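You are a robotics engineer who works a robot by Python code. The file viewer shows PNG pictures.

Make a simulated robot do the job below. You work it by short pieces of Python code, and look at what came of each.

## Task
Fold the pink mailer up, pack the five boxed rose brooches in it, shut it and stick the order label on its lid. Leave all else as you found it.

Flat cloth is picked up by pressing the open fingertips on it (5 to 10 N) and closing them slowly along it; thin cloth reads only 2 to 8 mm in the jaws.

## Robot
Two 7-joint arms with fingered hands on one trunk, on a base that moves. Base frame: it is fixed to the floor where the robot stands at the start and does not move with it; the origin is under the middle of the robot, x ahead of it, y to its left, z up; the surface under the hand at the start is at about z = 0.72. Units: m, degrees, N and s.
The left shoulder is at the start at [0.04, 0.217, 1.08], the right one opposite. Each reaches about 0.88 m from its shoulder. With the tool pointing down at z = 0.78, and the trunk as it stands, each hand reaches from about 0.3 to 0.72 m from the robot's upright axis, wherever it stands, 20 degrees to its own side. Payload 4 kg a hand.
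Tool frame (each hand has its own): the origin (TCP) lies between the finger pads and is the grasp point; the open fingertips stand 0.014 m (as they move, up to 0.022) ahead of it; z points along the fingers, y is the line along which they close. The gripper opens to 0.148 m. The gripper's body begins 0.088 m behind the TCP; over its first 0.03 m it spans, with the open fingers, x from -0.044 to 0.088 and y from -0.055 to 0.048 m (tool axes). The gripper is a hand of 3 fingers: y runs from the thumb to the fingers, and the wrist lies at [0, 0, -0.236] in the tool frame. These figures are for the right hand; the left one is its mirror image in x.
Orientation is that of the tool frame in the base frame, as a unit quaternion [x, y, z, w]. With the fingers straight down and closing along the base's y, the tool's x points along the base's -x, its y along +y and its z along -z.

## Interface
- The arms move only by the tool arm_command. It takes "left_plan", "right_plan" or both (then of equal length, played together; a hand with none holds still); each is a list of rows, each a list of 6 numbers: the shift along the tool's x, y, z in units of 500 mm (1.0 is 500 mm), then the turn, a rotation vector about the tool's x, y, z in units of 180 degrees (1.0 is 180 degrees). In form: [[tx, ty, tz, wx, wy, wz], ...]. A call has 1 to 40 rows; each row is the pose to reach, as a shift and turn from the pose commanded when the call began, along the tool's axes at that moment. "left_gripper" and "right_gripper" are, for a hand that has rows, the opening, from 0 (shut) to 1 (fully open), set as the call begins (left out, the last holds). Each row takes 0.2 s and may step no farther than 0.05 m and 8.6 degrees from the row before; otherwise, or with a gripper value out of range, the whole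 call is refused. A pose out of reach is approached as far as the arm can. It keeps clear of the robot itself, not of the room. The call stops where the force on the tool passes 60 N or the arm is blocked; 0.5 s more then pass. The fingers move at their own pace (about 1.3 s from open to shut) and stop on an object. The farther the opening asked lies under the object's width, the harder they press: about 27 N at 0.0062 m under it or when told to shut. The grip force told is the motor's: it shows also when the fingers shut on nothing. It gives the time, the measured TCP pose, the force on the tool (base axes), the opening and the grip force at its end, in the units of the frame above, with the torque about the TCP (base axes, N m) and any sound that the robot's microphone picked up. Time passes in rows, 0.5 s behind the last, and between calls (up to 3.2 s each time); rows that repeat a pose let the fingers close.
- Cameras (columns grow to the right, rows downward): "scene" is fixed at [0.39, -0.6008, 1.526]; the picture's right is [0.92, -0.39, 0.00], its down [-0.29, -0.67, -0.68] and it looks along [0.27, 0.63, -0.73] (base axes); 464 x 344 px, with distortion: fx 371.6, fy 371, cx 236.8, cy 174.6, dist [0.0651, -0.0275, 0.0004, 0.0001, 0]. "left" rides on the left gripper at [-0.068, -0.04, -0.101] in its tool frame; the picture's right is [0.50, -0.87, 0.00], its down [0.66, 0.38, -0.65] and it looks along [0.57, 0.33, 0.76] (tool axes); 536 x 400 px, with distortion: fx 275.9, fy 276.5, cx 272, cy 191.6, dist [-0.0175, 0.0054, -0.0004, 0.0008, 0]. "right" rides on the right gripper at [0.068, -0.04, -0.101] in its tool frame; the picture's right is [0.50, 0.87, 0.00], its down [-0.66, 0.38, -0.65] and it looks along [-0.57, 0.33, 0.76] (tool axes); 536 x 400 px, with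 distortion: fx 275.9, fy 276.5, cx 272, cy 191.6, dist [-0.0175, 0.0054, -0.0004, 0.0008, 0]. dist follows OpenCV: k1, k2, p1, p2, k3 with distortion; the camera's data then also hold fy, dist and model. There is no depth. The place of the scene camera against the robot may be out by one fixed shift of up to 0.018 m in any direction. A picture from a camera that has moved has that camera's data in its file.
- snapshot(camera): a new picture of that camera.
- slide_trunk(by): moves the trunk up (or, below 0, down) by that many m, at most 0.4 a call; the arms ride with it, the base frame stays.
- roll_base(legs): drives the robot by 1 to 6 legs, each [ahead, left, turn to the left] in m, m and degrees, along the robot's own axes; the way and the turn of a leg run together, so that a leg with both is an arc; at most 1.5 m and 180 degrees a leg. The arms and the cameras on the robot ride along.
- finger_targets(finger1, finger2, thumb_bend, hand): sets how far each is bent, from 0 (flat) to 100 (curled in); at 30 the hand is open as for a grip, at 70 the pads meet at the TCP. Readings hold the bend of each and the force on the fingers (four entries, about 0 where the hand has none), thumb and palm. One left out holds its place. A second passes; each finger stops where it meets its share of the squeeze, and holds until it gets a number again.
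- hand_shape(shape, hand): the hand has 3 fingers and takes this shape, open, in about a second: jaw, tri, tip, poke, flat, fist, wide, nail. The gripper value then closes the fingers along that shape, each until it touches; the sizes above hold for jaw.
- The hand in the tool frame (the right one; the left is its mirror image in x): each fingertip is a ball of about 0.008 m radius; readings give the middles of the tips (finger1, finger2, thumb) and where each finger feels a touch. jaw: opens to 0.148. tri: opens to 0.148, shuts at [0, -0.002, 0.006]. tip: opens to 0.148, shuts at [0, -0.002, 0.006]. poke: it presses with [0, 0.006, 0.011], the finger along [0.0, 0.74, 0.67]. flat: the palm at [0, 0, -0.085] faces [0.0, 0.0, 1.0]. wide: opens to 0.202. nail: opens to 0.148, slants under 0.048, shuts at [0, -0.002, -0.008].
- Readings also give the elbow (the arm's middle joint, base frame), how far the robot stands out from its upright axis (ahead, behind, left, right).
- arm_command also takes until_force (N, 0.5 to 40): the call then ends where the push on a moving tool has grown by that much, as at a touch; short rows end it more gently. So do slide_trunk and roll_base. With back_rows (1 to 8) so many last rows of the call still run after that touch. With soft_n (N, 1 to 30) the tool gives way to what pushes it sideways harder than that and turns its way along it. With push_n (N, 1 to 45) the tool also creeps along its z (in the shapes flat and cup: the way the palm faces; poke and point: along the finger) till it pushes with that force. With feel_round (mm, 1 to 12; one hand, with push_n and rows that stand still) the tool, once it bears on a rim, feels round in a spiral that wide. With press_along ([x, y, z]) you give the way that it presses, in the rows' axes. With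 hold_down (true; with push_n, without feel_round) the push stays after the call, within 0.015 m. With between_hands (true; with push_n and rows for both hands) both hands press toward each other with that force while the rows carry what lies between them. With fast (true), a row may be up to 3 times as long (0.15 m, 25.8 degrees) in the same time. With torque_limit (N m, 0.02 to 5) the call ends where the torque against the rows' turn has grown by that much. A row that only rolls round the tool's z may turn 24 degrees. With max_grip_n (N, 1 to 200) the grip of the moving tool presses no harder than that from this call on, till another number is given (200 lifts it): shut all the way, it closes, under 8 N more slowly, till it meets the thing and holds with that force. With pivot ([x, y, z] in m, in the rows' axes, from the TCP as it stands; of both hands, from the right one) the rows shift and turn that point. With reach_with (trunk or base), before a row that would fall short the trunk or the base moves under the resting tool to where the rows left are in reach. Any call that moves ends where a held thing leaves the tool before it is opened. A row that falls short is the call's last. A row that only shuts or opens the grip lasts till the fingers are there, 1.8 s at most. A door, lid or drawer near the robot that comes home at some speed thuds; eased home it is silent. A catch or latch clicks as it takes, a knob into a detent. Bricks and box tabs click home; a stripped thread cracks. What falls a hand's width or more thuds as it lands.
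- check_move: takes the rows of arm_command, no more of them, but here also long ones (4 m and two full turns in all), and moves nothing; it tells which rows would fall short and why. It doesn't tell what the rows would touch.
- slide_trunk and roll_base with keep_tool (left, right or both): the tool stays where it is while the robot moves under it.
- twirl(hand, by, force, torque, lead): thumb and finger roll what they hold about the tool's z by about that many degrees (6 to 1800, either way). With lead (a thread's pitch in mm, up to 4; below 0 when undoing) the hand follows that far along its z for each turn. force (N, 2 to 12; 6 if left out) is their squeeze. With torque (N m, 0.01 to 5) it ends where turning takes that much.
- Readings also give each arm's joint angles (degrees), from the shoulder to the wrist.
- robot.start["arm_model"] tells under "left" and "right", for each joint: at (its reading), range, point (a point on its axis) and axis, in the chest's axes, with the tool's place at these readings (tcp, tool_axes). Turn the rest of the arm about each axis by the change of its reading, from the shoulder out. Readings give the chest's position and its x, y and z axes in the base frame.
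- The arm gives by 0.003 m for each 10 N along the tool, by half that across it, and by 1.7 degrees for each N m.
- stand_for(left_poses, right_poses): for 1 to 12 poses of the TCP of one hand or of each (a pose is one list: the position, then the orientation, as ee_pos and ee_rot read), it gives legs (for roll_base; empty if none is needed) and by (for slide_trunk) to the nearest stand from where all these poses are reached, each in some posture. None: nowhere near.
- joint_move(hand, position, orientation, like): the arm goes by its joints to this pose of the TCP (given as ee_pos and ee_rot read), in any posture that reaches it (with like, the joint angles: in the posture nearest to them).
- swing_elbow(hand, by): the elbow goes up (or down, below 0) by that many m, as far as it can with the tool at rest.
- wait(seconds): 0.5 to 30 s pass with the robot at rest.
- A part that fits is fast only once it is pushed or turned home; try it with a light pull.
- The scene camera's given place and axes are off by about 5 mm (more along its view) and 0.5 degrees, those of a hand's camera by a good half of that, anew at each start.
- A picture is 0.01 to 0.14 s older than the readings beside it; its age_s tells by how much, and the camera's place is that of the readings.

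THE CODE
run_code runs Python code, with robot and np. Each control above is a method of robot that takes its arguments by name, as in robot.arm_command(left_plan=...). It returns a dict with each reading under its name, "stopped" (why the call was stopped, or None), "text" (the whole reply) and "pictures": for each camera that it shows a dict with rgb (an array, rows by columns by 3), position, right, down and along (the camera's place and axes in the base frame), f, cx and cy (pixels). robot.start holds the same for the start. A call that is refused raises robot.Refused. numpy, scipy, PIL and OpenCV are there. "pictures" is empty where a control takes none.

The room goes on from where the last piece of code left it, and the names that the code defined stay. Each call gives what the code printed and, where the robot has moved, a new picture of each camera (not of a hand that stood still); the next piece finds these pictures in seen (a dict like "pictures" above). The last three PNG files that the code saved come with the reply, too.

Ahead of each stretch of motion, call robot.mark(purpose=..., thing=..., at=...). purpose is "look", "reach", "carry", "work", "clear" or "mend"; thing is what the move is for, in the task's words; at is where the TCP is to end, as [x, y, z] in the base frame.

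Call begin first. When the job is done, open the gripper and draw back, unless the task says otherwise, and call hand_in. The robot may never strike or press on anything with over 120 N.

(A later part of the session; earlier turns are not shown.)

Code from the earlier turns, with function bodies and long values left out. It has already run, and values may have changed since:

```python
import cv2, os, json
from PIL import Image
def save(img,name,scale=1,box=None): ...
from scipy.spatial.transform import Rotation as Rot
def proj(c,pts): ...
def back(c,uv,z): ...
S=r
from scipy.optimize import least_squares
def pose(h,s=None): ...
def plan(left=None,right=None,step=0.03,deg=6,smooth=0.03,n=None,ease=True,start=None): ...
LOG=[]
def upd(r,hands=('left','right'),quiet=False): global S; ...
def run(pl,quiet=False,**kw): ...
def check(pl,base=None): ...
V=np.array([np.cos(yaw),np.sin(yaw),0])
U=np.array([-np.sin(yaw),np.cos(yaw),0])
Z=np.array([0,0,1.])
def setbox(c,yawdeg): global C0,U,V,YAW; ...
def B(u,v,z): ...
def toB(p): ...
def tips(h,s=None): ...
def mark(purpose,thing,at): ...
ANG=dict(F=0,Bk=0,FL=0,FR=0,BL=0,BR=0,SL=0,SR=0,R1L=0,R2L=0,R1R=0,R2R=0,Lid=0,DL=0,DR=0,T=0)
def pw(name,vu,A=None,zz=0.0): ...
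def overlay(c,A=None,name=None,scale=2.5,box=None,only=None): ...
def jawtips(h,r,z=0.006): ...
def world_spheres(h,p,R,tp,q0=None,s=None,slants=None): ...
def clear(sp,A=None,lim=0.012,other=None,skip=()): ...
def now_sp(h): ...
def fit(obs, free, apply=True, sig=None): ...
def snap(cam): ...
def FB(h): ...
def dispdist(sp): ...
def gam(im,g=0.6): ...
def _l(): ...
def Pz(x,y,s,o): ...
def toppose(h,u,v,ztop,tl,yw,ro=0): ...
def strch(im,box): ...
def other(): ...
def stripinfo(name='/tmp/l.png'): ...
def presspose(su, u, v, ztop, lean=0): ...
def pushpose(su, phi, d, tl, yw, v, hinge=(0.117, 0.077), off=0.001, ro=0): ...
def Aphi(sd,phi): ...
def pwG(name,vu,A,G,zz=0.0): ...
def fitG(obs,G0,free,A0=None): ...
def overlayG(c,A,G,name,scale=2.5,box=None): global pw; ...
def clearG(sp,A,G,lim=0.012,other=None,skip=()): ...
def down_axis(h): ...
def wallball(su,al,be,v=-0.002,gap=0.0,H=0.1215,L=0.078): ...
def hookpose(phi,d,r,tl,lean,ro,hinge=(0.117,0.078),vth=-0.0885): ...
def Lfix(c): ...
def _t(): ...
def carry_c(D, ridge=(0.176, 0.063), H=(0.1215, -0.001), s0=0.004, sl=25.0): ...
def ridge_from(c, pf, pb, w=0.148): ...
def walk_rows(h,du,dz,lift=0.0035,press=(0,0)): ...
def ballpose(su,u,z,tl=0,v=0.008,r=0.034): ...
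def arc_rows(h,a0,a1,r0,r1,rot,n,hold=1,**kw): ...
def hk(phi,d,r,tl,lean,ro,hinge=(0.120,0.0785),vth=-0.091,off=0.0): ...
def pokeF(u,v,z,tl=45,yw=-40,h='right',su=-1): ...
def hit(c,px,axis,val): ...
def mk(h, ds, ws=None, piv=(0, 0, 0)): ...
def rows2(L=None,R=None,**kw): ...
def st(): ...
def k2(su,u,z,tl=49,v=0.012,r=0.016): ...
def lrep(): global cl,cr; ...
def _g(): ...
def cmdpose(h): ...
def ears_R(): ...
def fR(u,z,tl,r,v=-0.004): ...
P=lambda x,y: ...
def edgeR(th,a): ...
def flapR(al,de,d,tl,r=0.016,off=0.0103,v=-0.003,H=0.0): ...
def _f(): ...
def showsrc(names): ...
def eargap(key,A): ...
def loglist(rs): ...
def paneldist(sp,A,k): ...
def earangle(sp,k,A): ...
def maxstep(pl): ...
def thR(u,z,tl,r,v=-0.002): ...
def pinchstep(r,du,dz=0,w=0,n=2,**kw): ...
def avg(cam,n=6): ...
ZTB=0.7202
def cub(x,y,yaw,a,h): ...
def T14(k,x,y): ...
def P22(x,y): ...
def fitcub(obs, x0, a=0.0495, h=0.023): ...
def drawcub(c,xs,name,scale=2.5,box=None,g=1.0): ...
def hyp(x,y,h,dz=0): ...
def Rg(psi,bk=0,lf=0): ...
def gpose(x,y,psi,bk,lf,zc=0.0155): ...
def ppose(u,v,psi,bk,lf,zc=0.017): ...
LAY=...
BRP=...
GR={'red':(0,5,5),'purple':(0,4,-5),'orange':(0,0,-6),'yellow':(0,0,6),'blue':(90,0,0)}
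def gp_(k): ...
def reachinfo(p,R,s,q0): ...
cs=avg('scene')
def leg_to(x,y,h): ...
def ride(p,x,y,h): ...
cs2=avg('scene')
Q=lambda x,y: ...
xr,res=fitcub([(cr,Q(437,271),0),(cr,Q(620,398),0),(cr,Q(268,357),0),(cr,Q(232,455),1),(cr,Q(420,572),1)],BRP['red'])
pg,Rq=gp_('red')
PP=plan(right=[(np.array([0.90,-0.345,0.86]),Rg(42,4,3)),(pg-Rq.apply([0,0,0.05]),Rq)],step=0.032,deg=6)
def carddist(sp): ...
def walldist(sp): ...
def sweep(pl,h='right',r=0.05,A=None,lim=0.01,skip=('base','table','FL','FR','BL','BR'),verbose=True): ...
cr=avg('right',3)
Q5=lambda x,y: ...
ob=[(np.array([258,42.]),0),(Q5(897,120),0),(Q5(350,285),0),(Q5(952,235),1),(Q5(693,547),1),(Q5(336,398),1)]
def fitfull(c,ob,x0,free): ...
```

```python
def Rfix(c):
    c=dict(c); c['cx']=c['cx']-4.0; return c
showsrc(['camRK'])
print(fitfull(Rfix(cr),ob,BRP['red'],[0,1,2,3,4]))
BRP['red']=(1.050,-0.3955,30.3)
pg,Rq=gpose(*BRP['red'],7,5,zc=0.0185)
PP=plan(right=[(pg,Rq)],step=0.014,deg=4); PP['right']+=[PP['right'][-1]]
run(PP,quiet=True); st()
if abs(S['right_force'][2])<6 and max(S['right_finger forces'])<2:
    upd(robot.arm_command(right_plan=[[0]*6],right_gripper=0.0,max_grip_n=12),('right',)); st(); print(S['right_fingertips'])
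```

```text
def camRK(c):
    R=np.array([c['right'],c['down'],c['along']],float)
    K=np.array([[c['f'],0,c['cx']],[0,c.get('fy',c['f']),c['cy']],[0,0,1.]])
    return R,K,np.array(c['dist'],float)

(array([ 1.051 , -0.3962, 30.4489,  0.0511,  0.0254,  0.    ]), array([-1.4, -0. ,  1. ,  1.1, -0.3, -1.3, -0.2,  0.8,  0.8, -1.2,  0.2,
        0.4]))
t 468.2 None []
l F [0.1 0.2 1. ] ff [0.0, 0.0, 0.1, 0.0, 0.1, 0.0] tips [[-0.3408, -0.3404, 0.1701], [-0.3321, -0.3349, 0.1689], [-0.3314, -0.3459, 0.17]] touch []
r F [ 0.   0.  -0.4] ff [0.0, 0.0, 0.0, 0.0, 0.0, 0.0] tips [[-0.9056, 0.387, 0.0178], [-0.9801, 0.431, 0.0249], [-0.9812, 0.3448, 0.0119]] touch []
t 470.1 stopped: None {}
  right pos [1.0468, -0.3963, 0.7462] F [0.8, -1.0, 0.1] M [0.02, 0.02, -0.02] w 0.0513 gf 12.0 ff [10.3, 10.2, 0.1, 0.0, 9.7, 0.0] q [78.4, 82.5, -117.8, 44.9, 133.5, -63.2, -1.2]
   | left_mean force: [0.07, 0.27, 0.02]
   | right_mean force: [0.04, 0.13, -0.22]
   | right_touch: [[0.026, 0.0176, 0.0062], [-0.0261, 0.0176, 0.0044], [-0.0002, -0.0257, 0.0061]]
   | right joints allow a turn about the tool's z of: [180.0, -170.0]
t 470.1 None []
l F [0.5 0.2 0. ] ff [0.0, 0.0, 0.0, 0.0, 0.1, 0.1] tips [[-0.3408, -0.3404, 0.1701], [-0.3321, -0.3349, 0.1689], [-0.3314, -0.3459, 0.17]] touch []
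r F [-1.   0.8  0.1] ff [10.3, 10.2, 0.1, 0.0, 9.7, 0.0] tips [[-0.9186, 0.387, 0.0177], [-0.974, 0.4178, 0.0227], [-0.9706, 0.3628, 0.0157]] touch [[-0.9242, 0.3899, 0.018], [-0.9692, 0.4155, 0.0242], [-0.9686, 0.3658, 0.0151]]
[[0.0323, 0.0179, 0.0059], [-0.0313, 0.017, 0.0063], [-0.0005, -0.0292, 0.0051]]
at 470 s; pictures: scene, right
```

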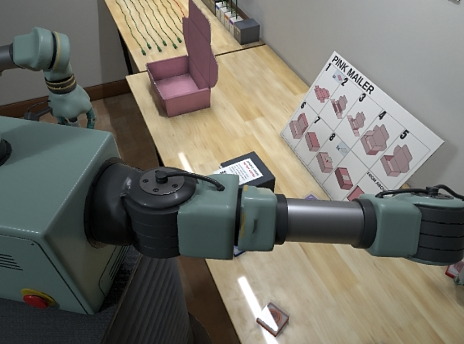

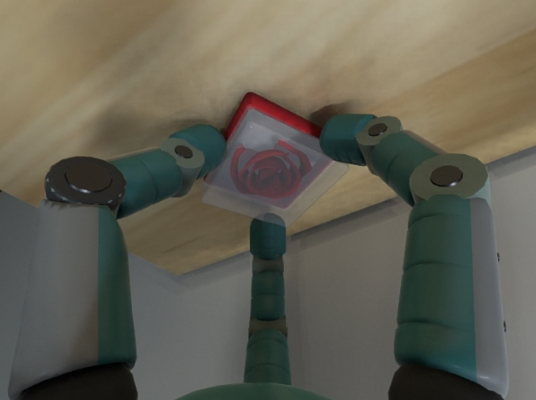

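```python
print([(r['t'],[l for l in r['text'].split('\n') if 'cut' in l or 'leg' in l]) for r in LOG if 'cut' in r['text'] or 'leg' in r['text']], LOG[0]['robot x, y, heading'])
AB,HB=0.052,0.025
def held(yaw,h='right'):
    # the gripped box's bottom centre and axes in the tool frame, taken while it still stands on the table
    p,R=pose(h); t=np.array(S[h+'_touch'],float); c=np.array([(t[0,0]+t[1,0])/2,t[2,1]+AB/2,t[2,2]])
    w=p+R.apply(c); Rb=Rot.from_euler('z',yaw,degrees=True)
    return R.inv().apply(np.array([w[0],w[1],ZTB])-p),R.inv()*Rb
HD=held(30.3); print(HD[0].round(4))
STA=(0.205,0.15,50)
def unride(p,x,y,h):
    x0,y0,h0=S['robot x, y, heading']; return np.array([x0,y0,0])+Rot.from_euler('z',h0-h,degrees=True).apply(np.array(p)-[x,y,0])
pe=unride([0.615,0.42,0.885],*STA); print(pe)
p0,R0=pose('right')
PP=plan(right=[(p0+[-0.012,0,0.06],R0),(np.array([0.86,-0.30,0.87]),Rg(25,6,5)),(np.array([0.745,-0.12,0.885]),Rg(16,6,6)),(pe,Rg(YAW+5.4,6,9))],step=0.035,deg=6,smooth=0.05)
print(len(PP['right']),maxstep(PP)); check(PP); sweep(PP,r=0.037)
```

```text
[(463.0, ['cut short: leg 1'])] [0.1934, 0.4754, -0.4]
[ 0.0017 -0.0021  0.0259]
[0.604  0.1223 0.885 ]
22 {'right': (np.float64(0.0461), np.float64(1.95))}
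every row is in reach
right fingertips at the last pose, as now bent (base frame): [[0.617, 0.155, 0.873], [0.624, 0.094, 0.883], [0.574, 0.118, 0.874]]
{'card': (0.072, 'f1-prox', 5), 'wall': (0.024, 'f2-prox', 0), 'disp': (0.057, 'th-tip', 19)} q end [94.0, 27.0, -98.0, 102.0, 131.0, -115.0, 161.0]
at 470 s; pictures: scene
```

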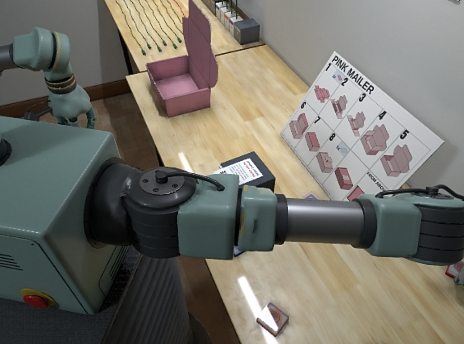

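```python
mark('carry','red boxed rose brooch',ppose(*LAY['red'])[0])
run(PP,quiet=True); st(); print(S['right_joint angles'],S['right_elbow'],S['right_gripper_width'])
```

```text
t 475.9 None []
l F [ 0.  -0.1 -0.4] ff [0.1, 0.1, 0.0, 0.0, 0.1, 0.0] tips [[-0.3392, -0.3422, 0.1689], [-0.3306, -0.3366, 0.1677], [-0.3299, -0.3476, 0.1688]] touch []
r F [0.6 0.3 0. ] ff [12.3, 12.3, 0.0, 0.1, 6.4, 0.0] tips [[-0.3988, -0.035, 0.1528], [-0.46, -0.0295, 0.1627], [-0.4353, -0.0774, 0.1542]] touch [[-0.4037, -0.0344, 0.1535], [-0.4544, -0.0288, 0.1628], [-0.4342, -0.0728, 0.1534]]
[96.5, 27.7, -100.8, 103.0, 130.4, -112.0, 160.4] [0.727, -0.0752, 1.1582] 0.0516
at 476 s; pictures: scene, right
```

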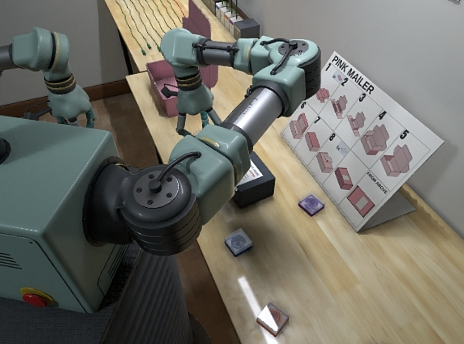

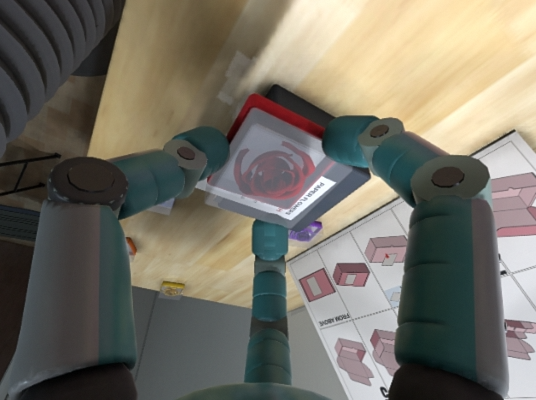

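```python
lg=leg_to(*STA); print(lg)
upd(robot.roll_base(legs=[lg]),quiet=True); print(S['robot x, y, heading'],S['chest position'],other()); st()
cr=Rfix(avg('right',3)); cs=avg('scene')
overlay(dict(cr,rgb=gam(cr['rgb'],0.8)),None,'r.png',2.5,only=['F','SR','SL','Bk','Lid','DR','R1R'])
print(pose('right')[0])
```

```text
[0.2567616235380268, 0.2159727092991329, -5.399999999999999]
[0.2007, 0.1481, 50.3] [0.2027, 0.155, 1.1249] []
t 478.6 None []
l F [-0.2 -0.4  0.5] ff [0.0, 0.0, 0.0, 0.0, 0.0, 0.1] tips [[-0.015, -0.3198, 0.1694], [-0.0058, -0.3143, 0.1687], [-0.0052, -0.3244, 0.1693]] touch []
r F [0.2 0.  0.3] ff [12.7, 12.6, 0.1, 0.1, 4.9, 0.0] tips [[-0.1052, -0.0191, 0.1516], [-0.1657, -0.0204, 0.1612], [-0.1365, -0.0658, 0.1527]] touch [[-0.1095, -0.0201, 0.1521], [-0.1607, -0.0195, 0.1611], [-0.1356, -0.0607, 0.1519]]
[0.6125 0.4197 0.8822]
at 479 s; pictures: scene, right, left, r.png
```

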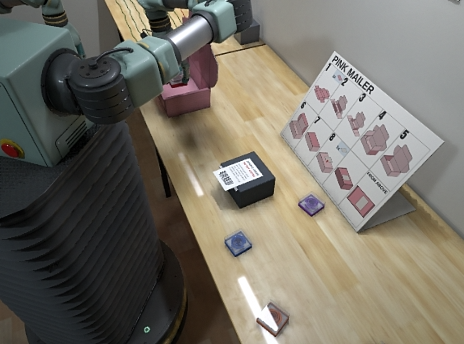

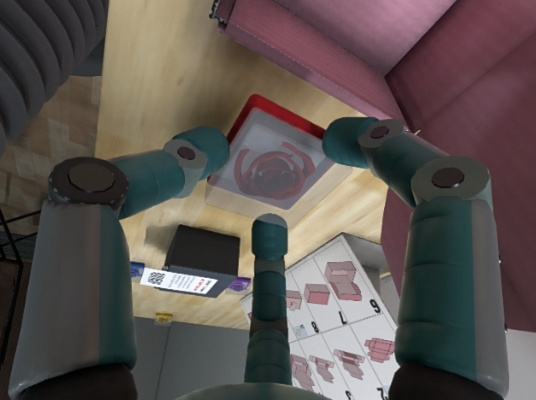

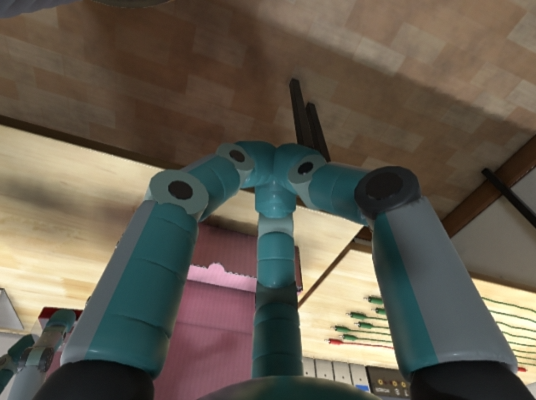

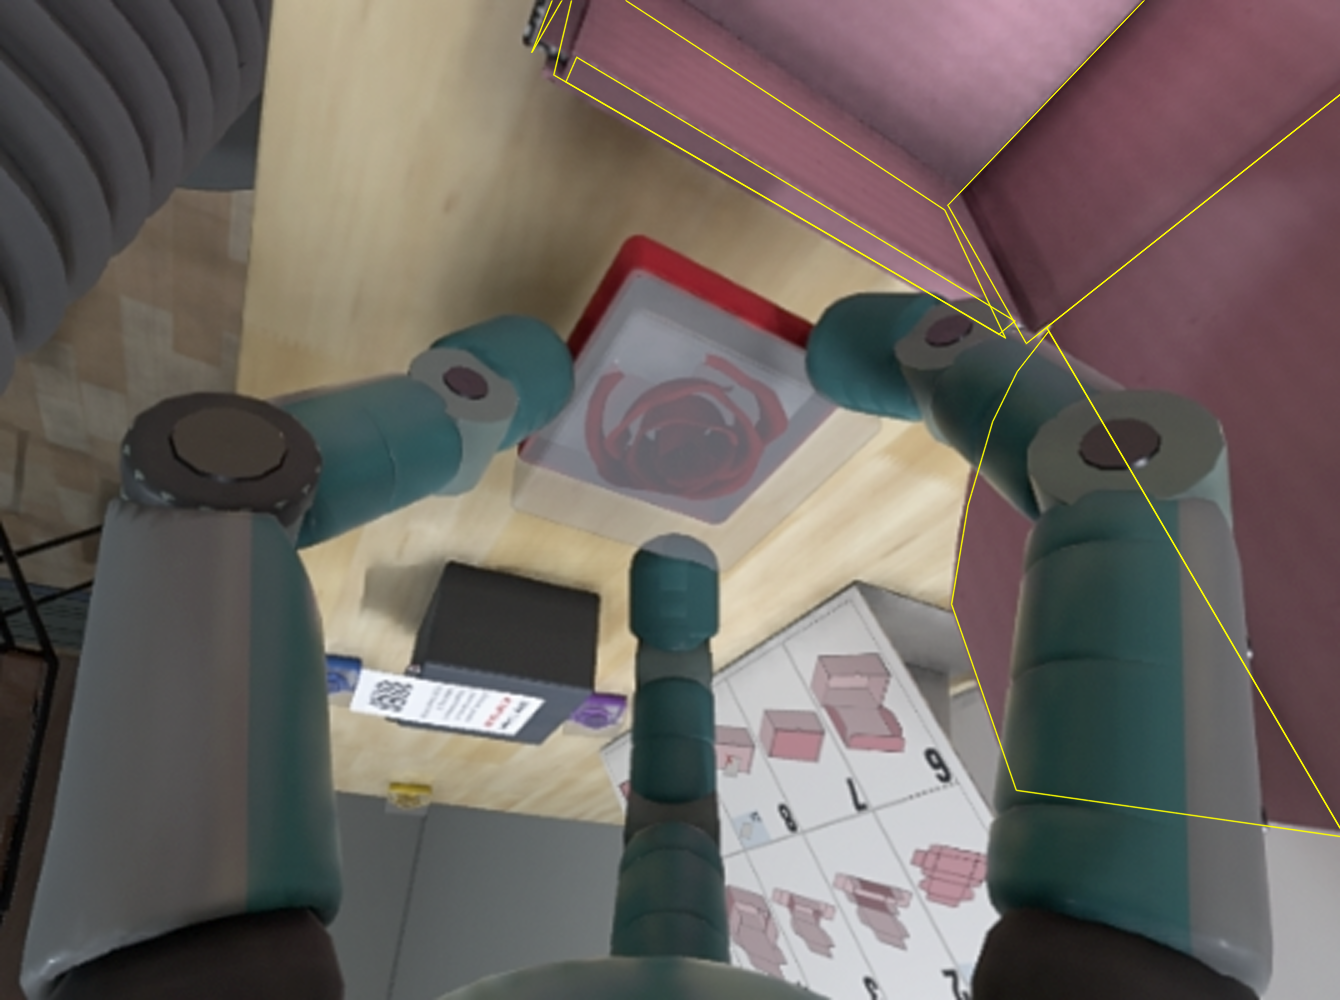

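```python
ANG['Lid']=3
def placepose(k,dz=0.003):
    u,v,psi,bk,lf=LAY[k]; R=Rg(psi+YAW,bk,lf); return (B(u,v,dz)-R.apply(HD[0]),R)
LAY['red']=(-0.056,0.043,0,6,9); LAY['purple']=(0.056,0.043,0,6,-9); LAY['orange']=(0.056,-0.011,0,-3,-9); LAY['yellow']=(-0.056,-0.011,0,-3,9)
HD=(HD[0]+[0,0.001,0],HD[1])
pp,Rp=placepose('red')
PP=plan(right=[(pp+0.105*Z-0.02*V+0.004*U,Rp),(pp+0.04*Z-0.006*V+0.003*U,Rp),(pp,Rp)],step=0.022,deg=6,smooth=0.025); PP['right']+=[PP['right'][-1]]
print(len(PP['right']),maxstep(PP)); check(PP); sweep(PP,r=0.040,lim=0.008)
print(toB(np.array([p+R.apply(HD[0]) for p,R in PP['right']])).round(3))
```

```text
11 {'right': (np.float64(0.0273), np.float64(0.04))}
every row is in reach
right fingertips at the last pose, as now bent (base frame): [[0.712, 0.532, 0.743], [0.711, 0.47, 0.753], [0.665, 0.5, 0.744]]
   9 f1-prox:Bk=6 f2-prox:Lid=7 f2-prox:R2R=7 f1-mid:Bk=8 f2-prox:R1R=8 f1-prox:Lid=8
   10 f1-prox:Bk=6 f2-prox:Lid=7 f2-prox:R2R=7 f1-mid:Bk=8 f2-prox:R1R=8 f1-prox:Lid=8
{'card': (0.275, 'elbow', 9), 'wall': (0.332, 'elbow', 0), 'disp': (0.215, 'elbow', 10)} q end [78.0, 16.0, -94.0, 62.0, 111.0, -106.0, 130.0]
[[-0.126 -0.03   0.131]
 [-0.113 -0.02   0.127]
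 [-0.096 -0.008  0.122]
 [-0.077  0.006  0.116]
 [-0.057  0.021  0.104]
 [-0.052  0.029  0.078]
 [-0.053  0.035  0.054]
 [-0.054  0.038  0.033]
 [-0.055  0.041  0.017]
 [-0.056  0.043  0.003]
 [-0.056  0.043  0.003]]
at 479 s; pictures: scene
```

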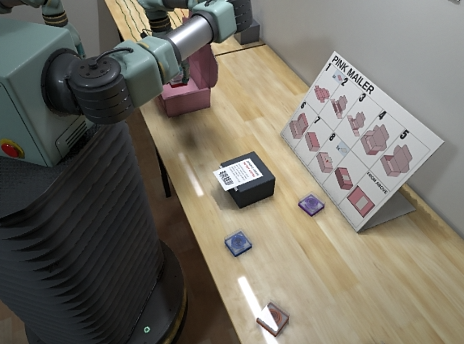

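```python
mark('carry','red boxed rose brooch',pp)
run(PP,quiet=True); st(); p,R=pose('right'); print(toB(p+R.apply(HD[0])).round(4),S['right_elbow'])
cr=Rfix(snap('right')); overlay(dict(cr,rgb=gam(cr['rgb'],0.6)),None,'r.png',2.5,only=['F','SR','R2R','Bk','base'])
```

```text
t 481.1 None []
l F [-0.5  0.2  0.4] ff [0.1, 0.1, 0.0, 0.0, 0.1, 0.1] tips [[-0.0166, -0.321, 0.1692], [-0.0089, -0.3148, 0.1682], [-0.0068, -0.3256, 0.1691]] touch []
r F [ 0.3 -0.6  0.4] ff [13.1, 12.5, 0.0, 0.1, 4.0, 0.0] tips [[-0.0233, 0.0618, 0.0208], [-0.0843, 0.06, 0.0317], [-0.0545, 0.0133, 0.0224]] touch [[-0.0279, 0.0616, 0.021], [-0.0791, 0.0619, 0.031], [-0.0545, 0.0198, 0.0206]]
[-0.0554  0.0435  0.0037] [0.6743, 0.2666, 1.0525]
at 481 s; pictures: scene, right, r.png
```

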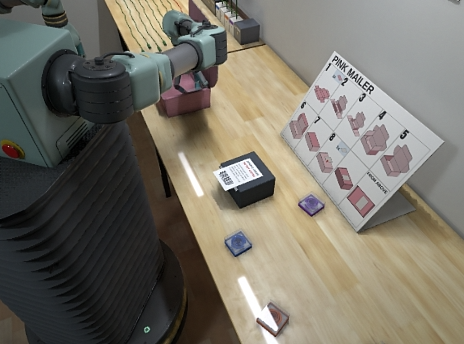

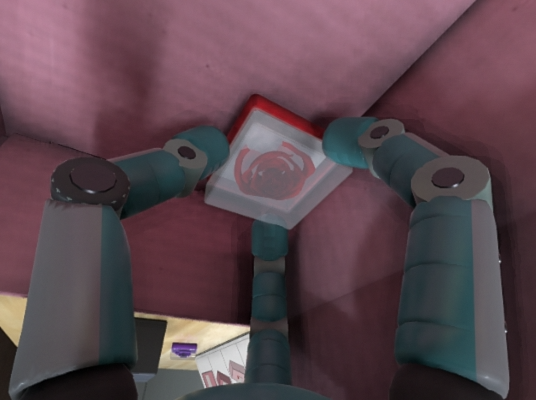

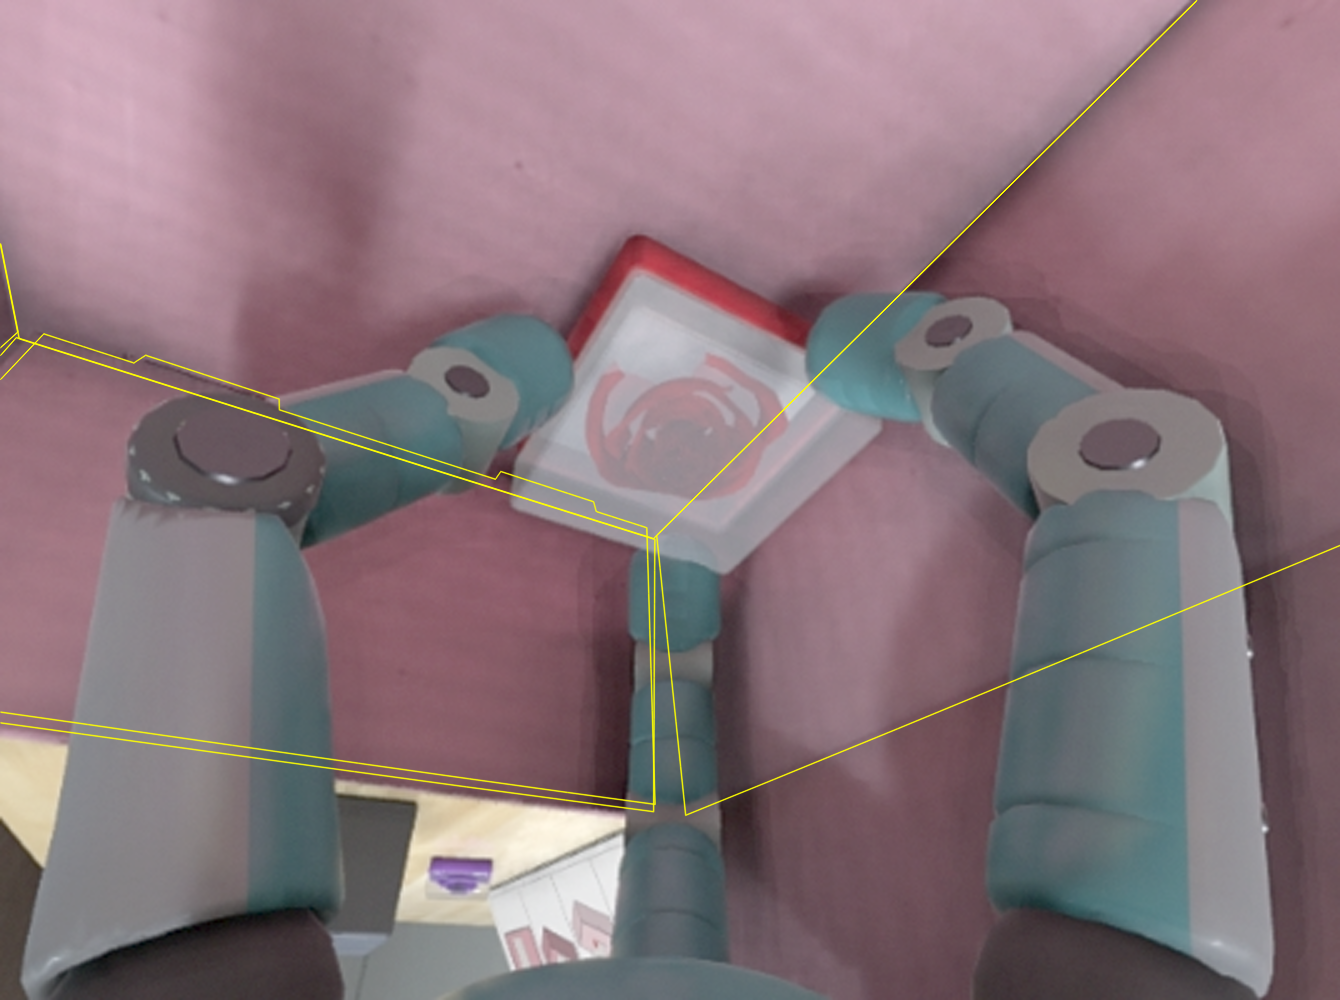

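```python
rows2(R=mk('right',[(0,0,-0.004),(0,0,-0.008)]),until_force=2.0); st(); p,R=pose('right'); print(toB(p+R.apply(HD[0])).round(4))
rR=0.0415; gR=(2*rR-0.016)/0.148
GR['purple']=(0,5,-6)
pg,Rq=gpose(*BRP['purple'],5,-6,zc=0.017)
PP=plan(right=[(p-R.apply([0,0,0.05]),R),(p+0.11*Z-0.022*V,R),(np.array([0.66,0.36,0.87]),Rg(4,5,5)),(np.array([0.735,0.08,0.885]),Rg(10,5,0)),(pg-Rq.apply([0,0,0.10]),Rq),(pg-Rq.apply([0,0,0.055]),Rq)],step=0.035,deg=6,smooth=0.03)
PP['right']=[(p,R)]+PP['right']
print(len(PP['right']),maxstep(PP)); check(PP); sweep(PP,r=rR,lim=0.006)
```

```text
t 482.2 stopped in row 2 (right hand): the force on the tool changed by as much as was asked; the commanded pose now lies on the row's line, as far along as the tool got ["stopped in row 2 (right hand): the force on the tool changed by as much as was asked; the commanded pose now lies on the row's line, as far along as the tool got"]
l F [-0.3  0.1 -0.5] ff [0.0, 0.0, 0.1, 0.0, 0.0, 0.0] tips [[-0.0165, -0.3209, 0.169], [-0.0072, -0.3153, 0.1679], [-0.0067, -0.3255, 0.1689]] touch []
r F [0.2 0.9 1.5] ff [13.3, 12.4, 0.0, 0.0, 4.0, 0.0] tips [[-0.0235, 0.0622, 0.0198], [-0.0848, 0.0608, 0.0289], [-0.055, 0.0141, 0.0197]] touch [[-0.028, 0.0625, 0.0193], [-0.0795, 0.0614, 0.0277], [-0.054, 0.0207, 0.0184]]
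[-0.0558  0.0443  0.001 ]
24 {'right': (np.float64(0.0457), np.float64(1.67))}
every row is in reach
right fingertips at the last pose, as now bent (base frame): [[0.836, -0.062, 0.8], [0.853, -0.121, 0.793], [0.799, -0.105, 0.792]]
   0 f1-prox:Bk=4 f1-tip:Bk=6 f2-prox:Lid=6 f1-mid:Bk=6
{'card': (0.051, 'f2-tip', 23), 'wall': (0.24, 'wrist', 23), 'disp': (0.038, 'th-tip', 18)} q end [102.0, 114.0, -113.0, 100.0, 112.0, -86.0, 45.0]
at 482 s; pictures: scene
```

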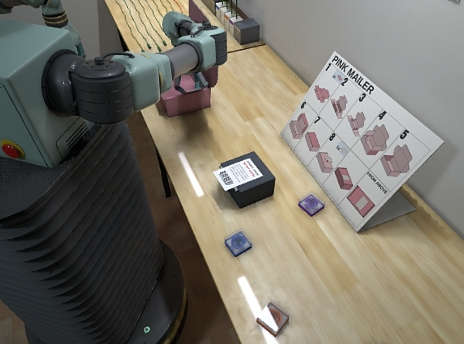

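```python
PP['right']=[(p,R)]*2+PP['right']
mark('reach','purple boxed rose brooch',pg)
run(PP,quiet=True,right_gripper=gR); st(); print(S['right_joint angles'],S['right_fingertips'])
def drawcub(c,xs,name,scale=2.5,box=None,g=1.0,z=0):
    im=gam(c['rgb'],g); x0,y0=0,0
    if box: x0,y0,x1,y1=box; im=im[y0:y1,x0:x1]
    im=np.ascontiguousarray(cv2.resize(im,None,fx=scale,fy=scale,interpolation=cv2.INTER_CUBIC))
    for x in xs:
        uv=(proj(c,cub(x[0],x[1],x[2],AB,HB)+z*Z)-[x0,y0]+0.5)*scale-0.5
        if uv.min()<-4000: continue
        for i,j in ((0,1),(1,2),(2,3),(3,0),(4,5),(5,6),(6,7),(7,4),(0,4),(1,5),(2,6),(3,7)):
            cv2.line(im,tuple((uv[i]*16).astype(int).tolist()),tuple((uv[j]*16).astype(int).tolist()),(0,255,0),1,cv2.LINE_AA,4)
    Image.fromarray(im).save(name)
cr=Rfix(avg('right',3)); drawcub(cr,[BRP['purple']],'r.png',6,(180,10,360,190),0.7)
save(snap('scene')['rgb'],'s.png',6,(100,0,300,190))
```

```text
t 489.5 None []
l F [ 0.3 -0.7  0.2] ff [0.0, 0.1, 0.1, 0.0, 0.0, 0.0] tips [[-0.018, -0.3192, 0.1698], [-0.0095, -0.3121, 0.1697], [-0.0082, -0.3237, 0.1697]] touch []
r F [ 0.7  0.2 -0.3] ff [0.0, 0.1, 0.1, 0.0, 0.0, 0.0] tips [[-0.6141, 0.1807, 0.0782], [-0.6833, 0.2, 0.0715], [-0.6654, 0.13, 0.0699]] touch []
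[103.7, 115.2, -112.1, 100.9, 112.3, -89.2, 46.5] [[0.036, 0.0212, 0.0063], [-0.0361, 0.0202, 0.0058], [0.0005, -0.0421, 0.0057]]
at 489 s; pictures: scene, right, r.png, s.png
```

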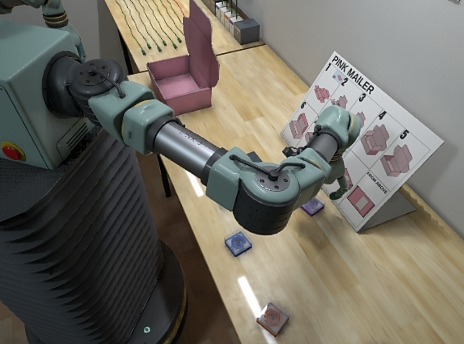

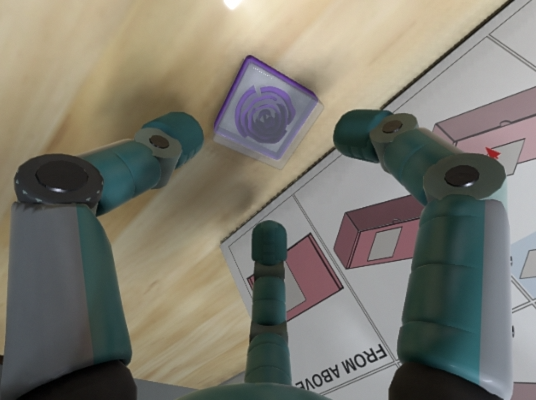

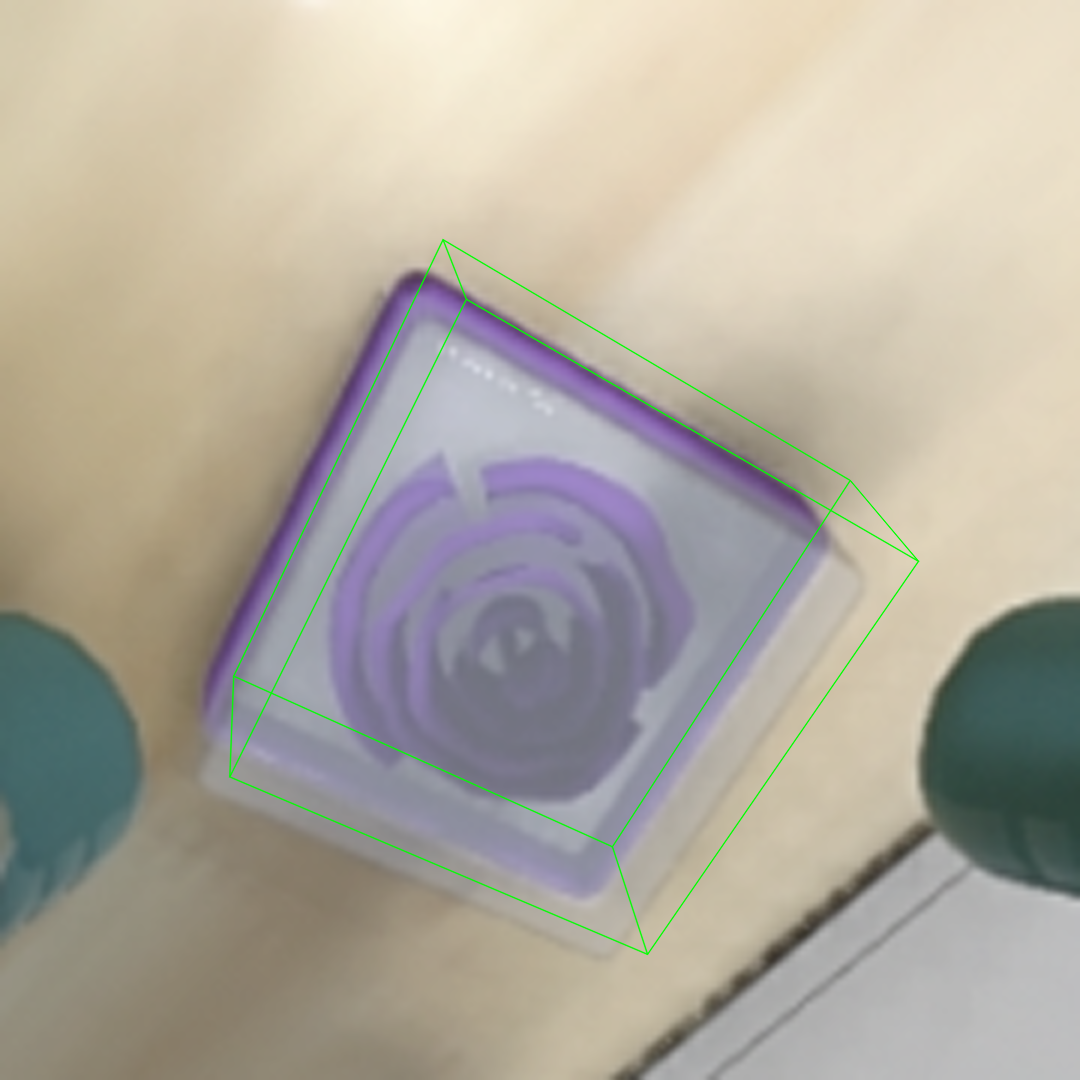

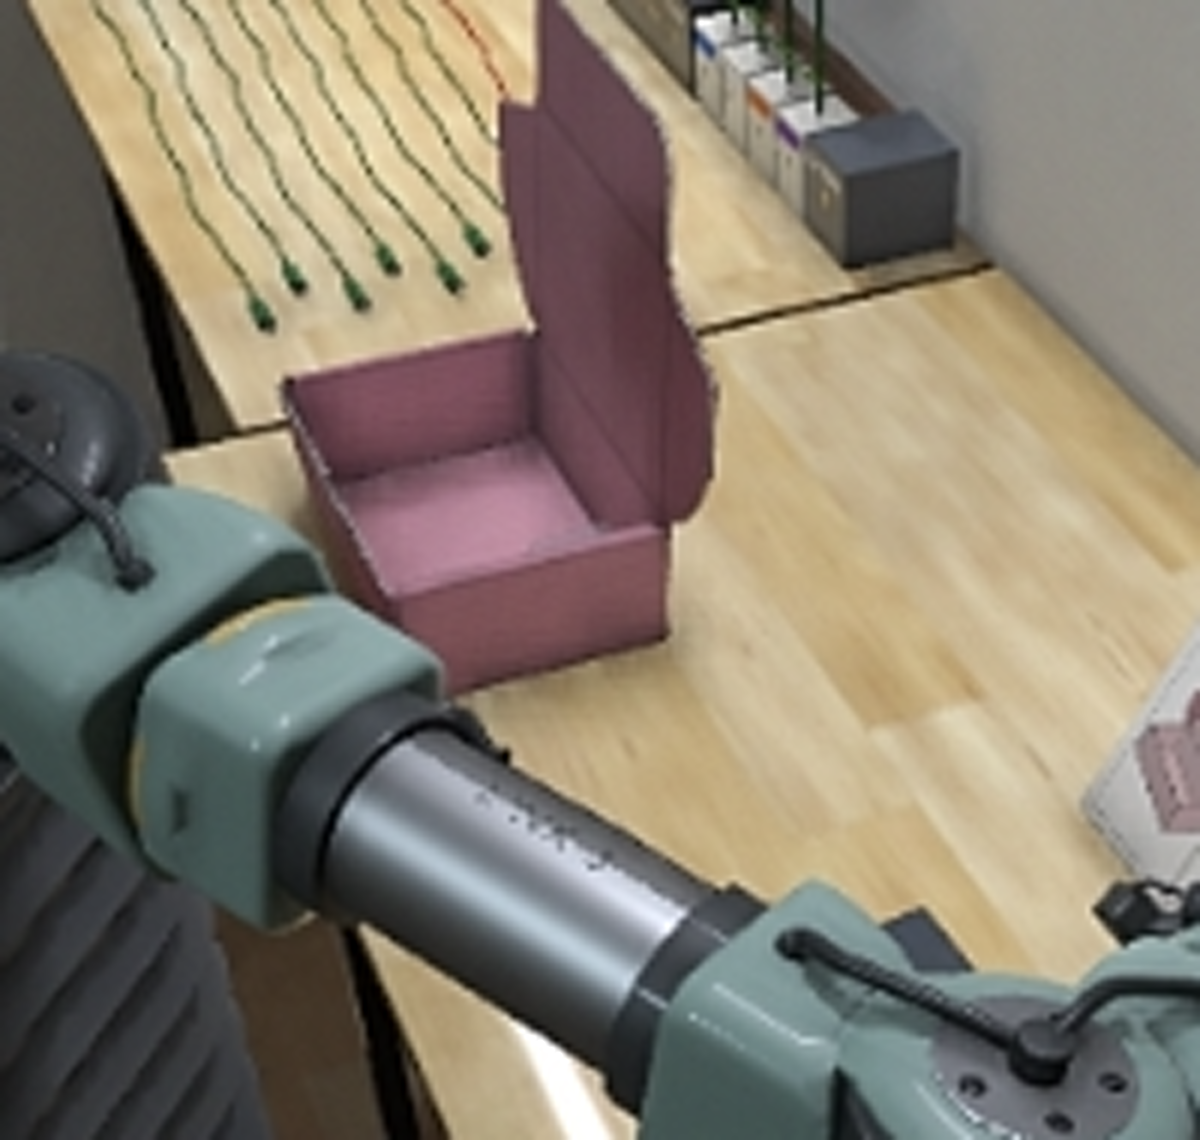

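```python
Q6=lambda x,y:Pz(x,y,6,(180,10))
def refit(k,pts,c=None):
    x,res=fitcub([(c or cr,Q6(a,b),t) for a,b,t in pts],BRP[k],AB,HB); print(k,x.round(4),res); BRP[k]=tuple(x)
def grasp(k,zc=0.017):
    x,y,w=BRP[k]; pg,Rq=gpose(x,y,w+GR[k][0],*GR[k][1:],zc=zc)
    pl=plan(right=[(pg,Rq)],step=0.014,deg=4); pl['right']+=[pl['right'][-1]]
    mark('reach',k+' boxed rose brooch',pg)
    run(pl,quiet=True,right_gripper=(2*0.048-0.016)/0.148)
    print('down',FB('right'),S['right_finger forces'],(pose('right')[0]-pg).round(4),(tips('right')[:,2]-ZTB).round(4))
    if abs(S['right_force'][2])<8 and max(S['right_finger forces'])<2:
        upd(robot.arm_command(right_plan=[[0]*6],right_gripper=0.0,max_grip_n=12),('right',),quiet=True)
        print('grip',S['right_gripper_width'],S['right_finger forces'],S.get('right_touch'),FB('right'),other())
refit('purple',[(410,258,0),(812,498,0),(203,690,0),(868,580,1),(608,965,1),(195,785,1)])
grasp('purple')
```

```text
purple [ 0.8303 -0.0925 16.4768] [-0.6 -0.3  0.3  0.  -0.8 -0.4  1.6  0.1  0.3  0.5 -0.7  0.7]
down [ 0.8  0.3 -0.1] [0.0, 0.1, 0.1, 0.0, 0.2, 0.1] [-0.      0.0018  0.0009] [0.0234 0.0148 0.0135]
grip 0.0529 [8.7, 8.8, 0.1, 0.0, 7.8, 0.0] [[0.0275, 0.0175, 0.005], [-0.0249, 0.0168, 0.0057], [-0.0003, -0.0254, 0.0061]] [0.2 0.8 0.5] []
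at 493 s; pictures: scene, right
```

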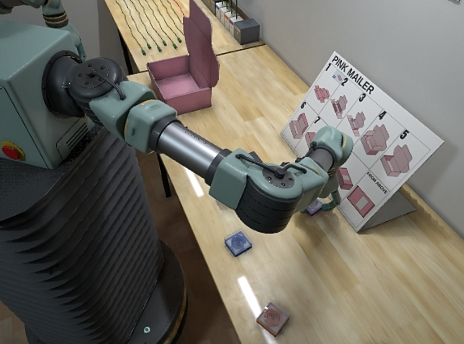

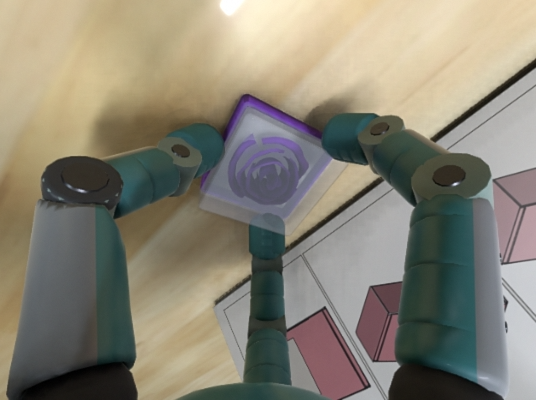

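```python
HD=held(BRP['purple'][2]); HD=(HD[0]+[0,0.001,0],HD[1]); print(HD[0].round(4))
def patchshift(a,b,px,w=6):
    x,y=np.round(px).astype(int); k=8
    f=lambda im,m:cv2.resize(im[max(0,y-w-m):y+w+m+1,x-w-m:x+w+m+1].astype(np.float32),None,fx=k,fy=k,interpolation=cv2.INTER_CUBIC)
    ch=lambda im:(im[...,1]/(im[...,0]+1)*200).astype(np.float32)
    r=cv2.matchTemplate(ch(f(b,4)),ch(f(a,0)),cv2.TM_CCOEFF_NORMED); _,mx,_,loc=cv2.minMaxLoc(r)
    return (np.array(loc)/k-4),round(mx,3)
FEAT=[('SL',(-0.077,0.1955)),('SL',(0.077,0.1955)),('SR',(0.077,-0.1205)),('SR',(-0.077,-0.1205)),('DL',(0.273,0.176)),('DR',(0.217,-0.176))]
def boxmoved(a,b,use,apply=True):
    obs=[]
    for i in use:
        k,g=FEAT[i]; px=proj(a,pw(k,[g]))[0]; d,m=patchshift(a['rgb'],b['rgb'],px); print(k,g,px.round(1),d,m); obs.append((b,px+d,k,g))
    fit(obs,['x','y','yaw'],apply)
cs3=avg('scene'); boxmoved(cs2,cs3,[0,1,2,4],False)
save(np.hstack([cs2['rgb'][0:125,135:230],cs3['rgb'][0:125,135:230]]),'s.png',7)
```

```text
[-0.0007  0.      0.0236]
SL (-0.077, 0.1955) [147.   61.9] [ 0.5  -0.25] 0.987
SL (0.077, 0.1955) [187.2  53.9] [ 0.75  -0.375] 0.988
SR (0.077, -0.1205) [210.5 106.1] [ 1.    -0.375] 0.994
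DL (0.273, 0.176) [182.9  14.9] [0.5  0.25] 0.943
fit [0.6531 0.5551] 0.9 {} res [ 0.2  0.2 -0.2  0.2 -0.1  0.   0.  -0.4]
at 493 s; pictures: s.png
```

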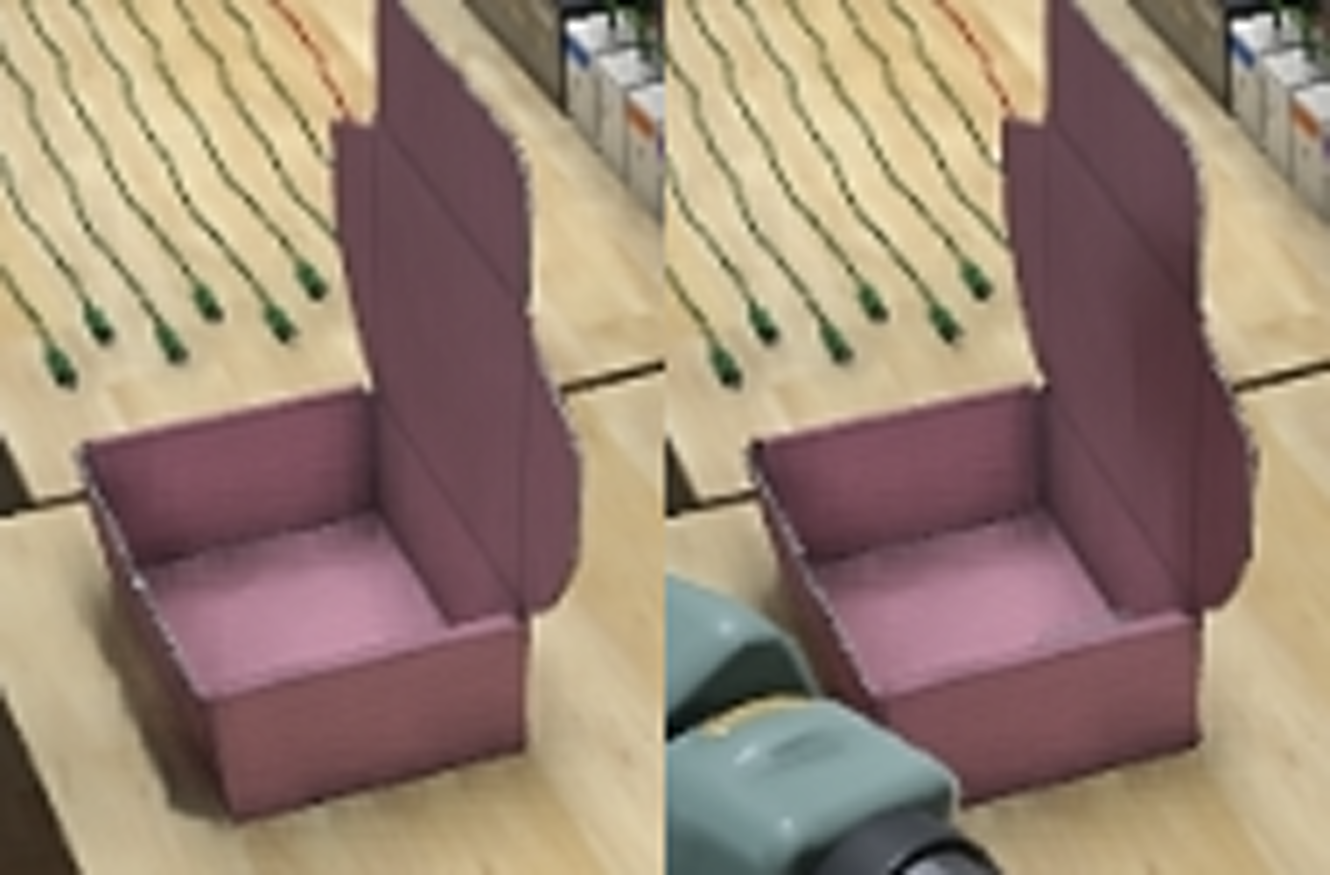

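```python
boxmoved(cs2,cs3,[0,1,2,4],True)
LAY['purple']=(0.056,0.041,0,6,-9)
def carryplan(k,vias,dz=0.006,off=(0,0)):
    pp,Rp=placepose(k,dz); p0,R0=pose('right'); lean=-Rp.apply([0,0,1]); lean=lean/lean[2]-Z
    pl=plan(right=[(p0-R0.apply([0,0,0.06]),R0)]+vias+[(pp+0.11*(Z+lean)+off[0]*U+off[1]*V,Rp),(pp+0.045*Z+0.03*lean,Rp)],step=0.034,deg=6,smooth=0.035)
    p2=plan(right=[(pp+0.015*Z,Rp),(pp,Rp)],start={'right':pl['right'][-1]},step=0.015,smooth=0.006,ease=False)
    pl={'right':pl['right']+p2['right']}
    print(len(pl['right']),maxstep(pl)); check(pl); sweep(pl,r=0.039,lim=0.007)
    print(toB(np.array([p+R.apply(HD[0]) for p,R in pl['right'][-11:]])).round(3).tolist()); return pl
PP=carryplan('purple',[(np.array([0.79,-0.03,0.875]),Rg(14,5,-6)),(np.array([0.71,0.15,0.89]),Rg(9,5,-7)),(np.array([0.655,0.42,0.875]),Rg(3,6,-9))],off=(0,-0.01))
```

```text
SL (-0.077, 0.1955) [147.   61.9] [ 0.5  -0.25] 0.987
SL (0.077, 0.1955) [187.2  53.9] [ 0.75  -0.375] 0.988
SR (0.077, -0.1205) [210.5 106.1] [ 1.    -0.375] 0.994
DL (0.273, 0.176) [182.9  14.9] [0.5  0.25] 0.943
fit [0.6531 0.5551] 0.9 {} res [ 0.2  0.2 -0.2  0.2 -0.1  0.   0.  -0.4]
30 {'right': (np.float64(0.0447), np.float64(1.1))}
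every row is in reach
right fingertips at the last pose, as now bent (base frame): [[0.71, 0.641, 0.748], [0.711, 0.579, 0.738], [0.663, 0.61, 0.739]]
{'card': (0.037, 'f2-tip', 0), 'wall': (0.24, 'wrist', 0), 'disp': (0.04, 'th-tip', 4)} q end [76.0, 8.0, -90.0, 47.0, 99.0, -84.0, 115.0]
[[-0.052, 0.01, 0.123], [-0.022, 0.013, 0.121], [0.005, 0.016, 0.119], [0.029, 0.02, 0.111], [0.042, 0.026, 0.092], [0.047, 0.032, 0.072], [0.051, 0.038, 0.051], [0.053, 0.039, 0.04], [0.055, 0.04, 0.029], [0.056, 0.041, 0.017], [0.056, 0.041, 0.006]]
at 493 s; pictures: scene
```

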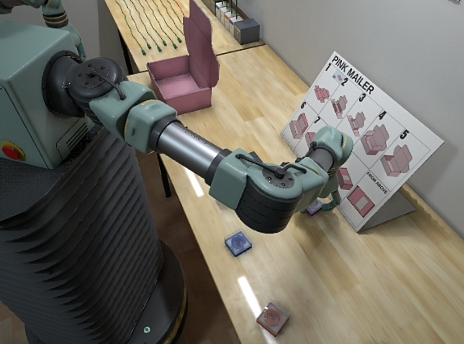

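```python
PP=carryplan('purple',[(np.array([0.79,-0.03,0.875]),Rg(14,5,-6)),(np.array([0.71,0.15,0.89]),Rg(9,5,-7)),(np.array([0.655,0.42,0.875]),Rg(3,6,-9))],dz=0.001,off=(0,-0.01))
PP['right'].insert(-1,(PP['right'][-1][0]+0.005*Z,PP['right'][-1][1]))
mark('carry','purple boxed rose brooch',PP['right'][-1][0])
run(PP,quiet=True); st(); p,R=pose('right'); print(toB(p+R.apply(HD[0])).round(4),S['right_elbow'])
def bxs(keys): return [tuple(B(*LAY[k][:2],0)[:2])+(YAW,) for k in keys]
cr=Rfix(snap('right')); cr2=dict(cr,rgb=overlay(dict(cr,rgb=gam(cr['rgb'],0.6)),None,None,1,only=['R2R','Bk','base','R2L'])); drawcub(cr2,bxs(['red','purple']),'r.png',2.5,z=0.0018)
```

```text
30 {'right': (np.float64(0.0448), np.float64(1.1))}
every row is in reach
right fingertips at the last pose, as now bent (base frame): [[0.71, 0.641, 0.743], [0.711, 0.579, 0.733], [0.663, 0.61, 0.734]]
   29 f1-prox:R2L=6 f1-prox:R1L=7
{'card': (0.037, 'f2-tip', 0), 'wall': (0.24, 'wrist', 0), 'disp': (0.04, 'th-tip', 4)} q end [76.0, 8.0, -90.0, 46.0, 99.0, -83.0, 114.0]
[[-0.052, 0.01, 0.121], [-0.022, 0.013, 0.118], [0.006, 0.016, 0.115], [0.029, 0.02, 0.106], [0.042, 0.026, 0.088], [0.047, 0.032, 0.067], [0.051, 0.038, 0.046], [0.053, 0.039, 0.035], [0.055, 0.04, 0.024], [0.056, 0.041, 0.012], [0.056, 0.041, 0.001]]
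t 499.2 None []
l F [ 0.1  0.  -0.6] ff [0.0, 0.0, 0.0, 0.1, 0.1, 0.0] tips [[-0.0162, -0.3235, 0.1702], [-0.0077, -0.3163, 0.1701], [-0.0064, -0.3279, 0.1701]] touch []
r F [1.1 0.2 5.1] ff [11.1, 10.5, 0.1, 0.0, 8.3, 0.1] tips [[0.0862, 0.0588, 0.0258], [0.0252, 0.058, 0.0165], [0.055, 0.0109, 0.0154]] touch [[0.0805, 0.0586, 0.0244], [0.0297, 0.0568, 0.0159], [0.0556, 0.0171, 0.0154]]
[0.0568 0.0433 0.0007] [0.6382, 0.2996, 1.0397]
at 499 s; pictures: scene, right, r.png
```

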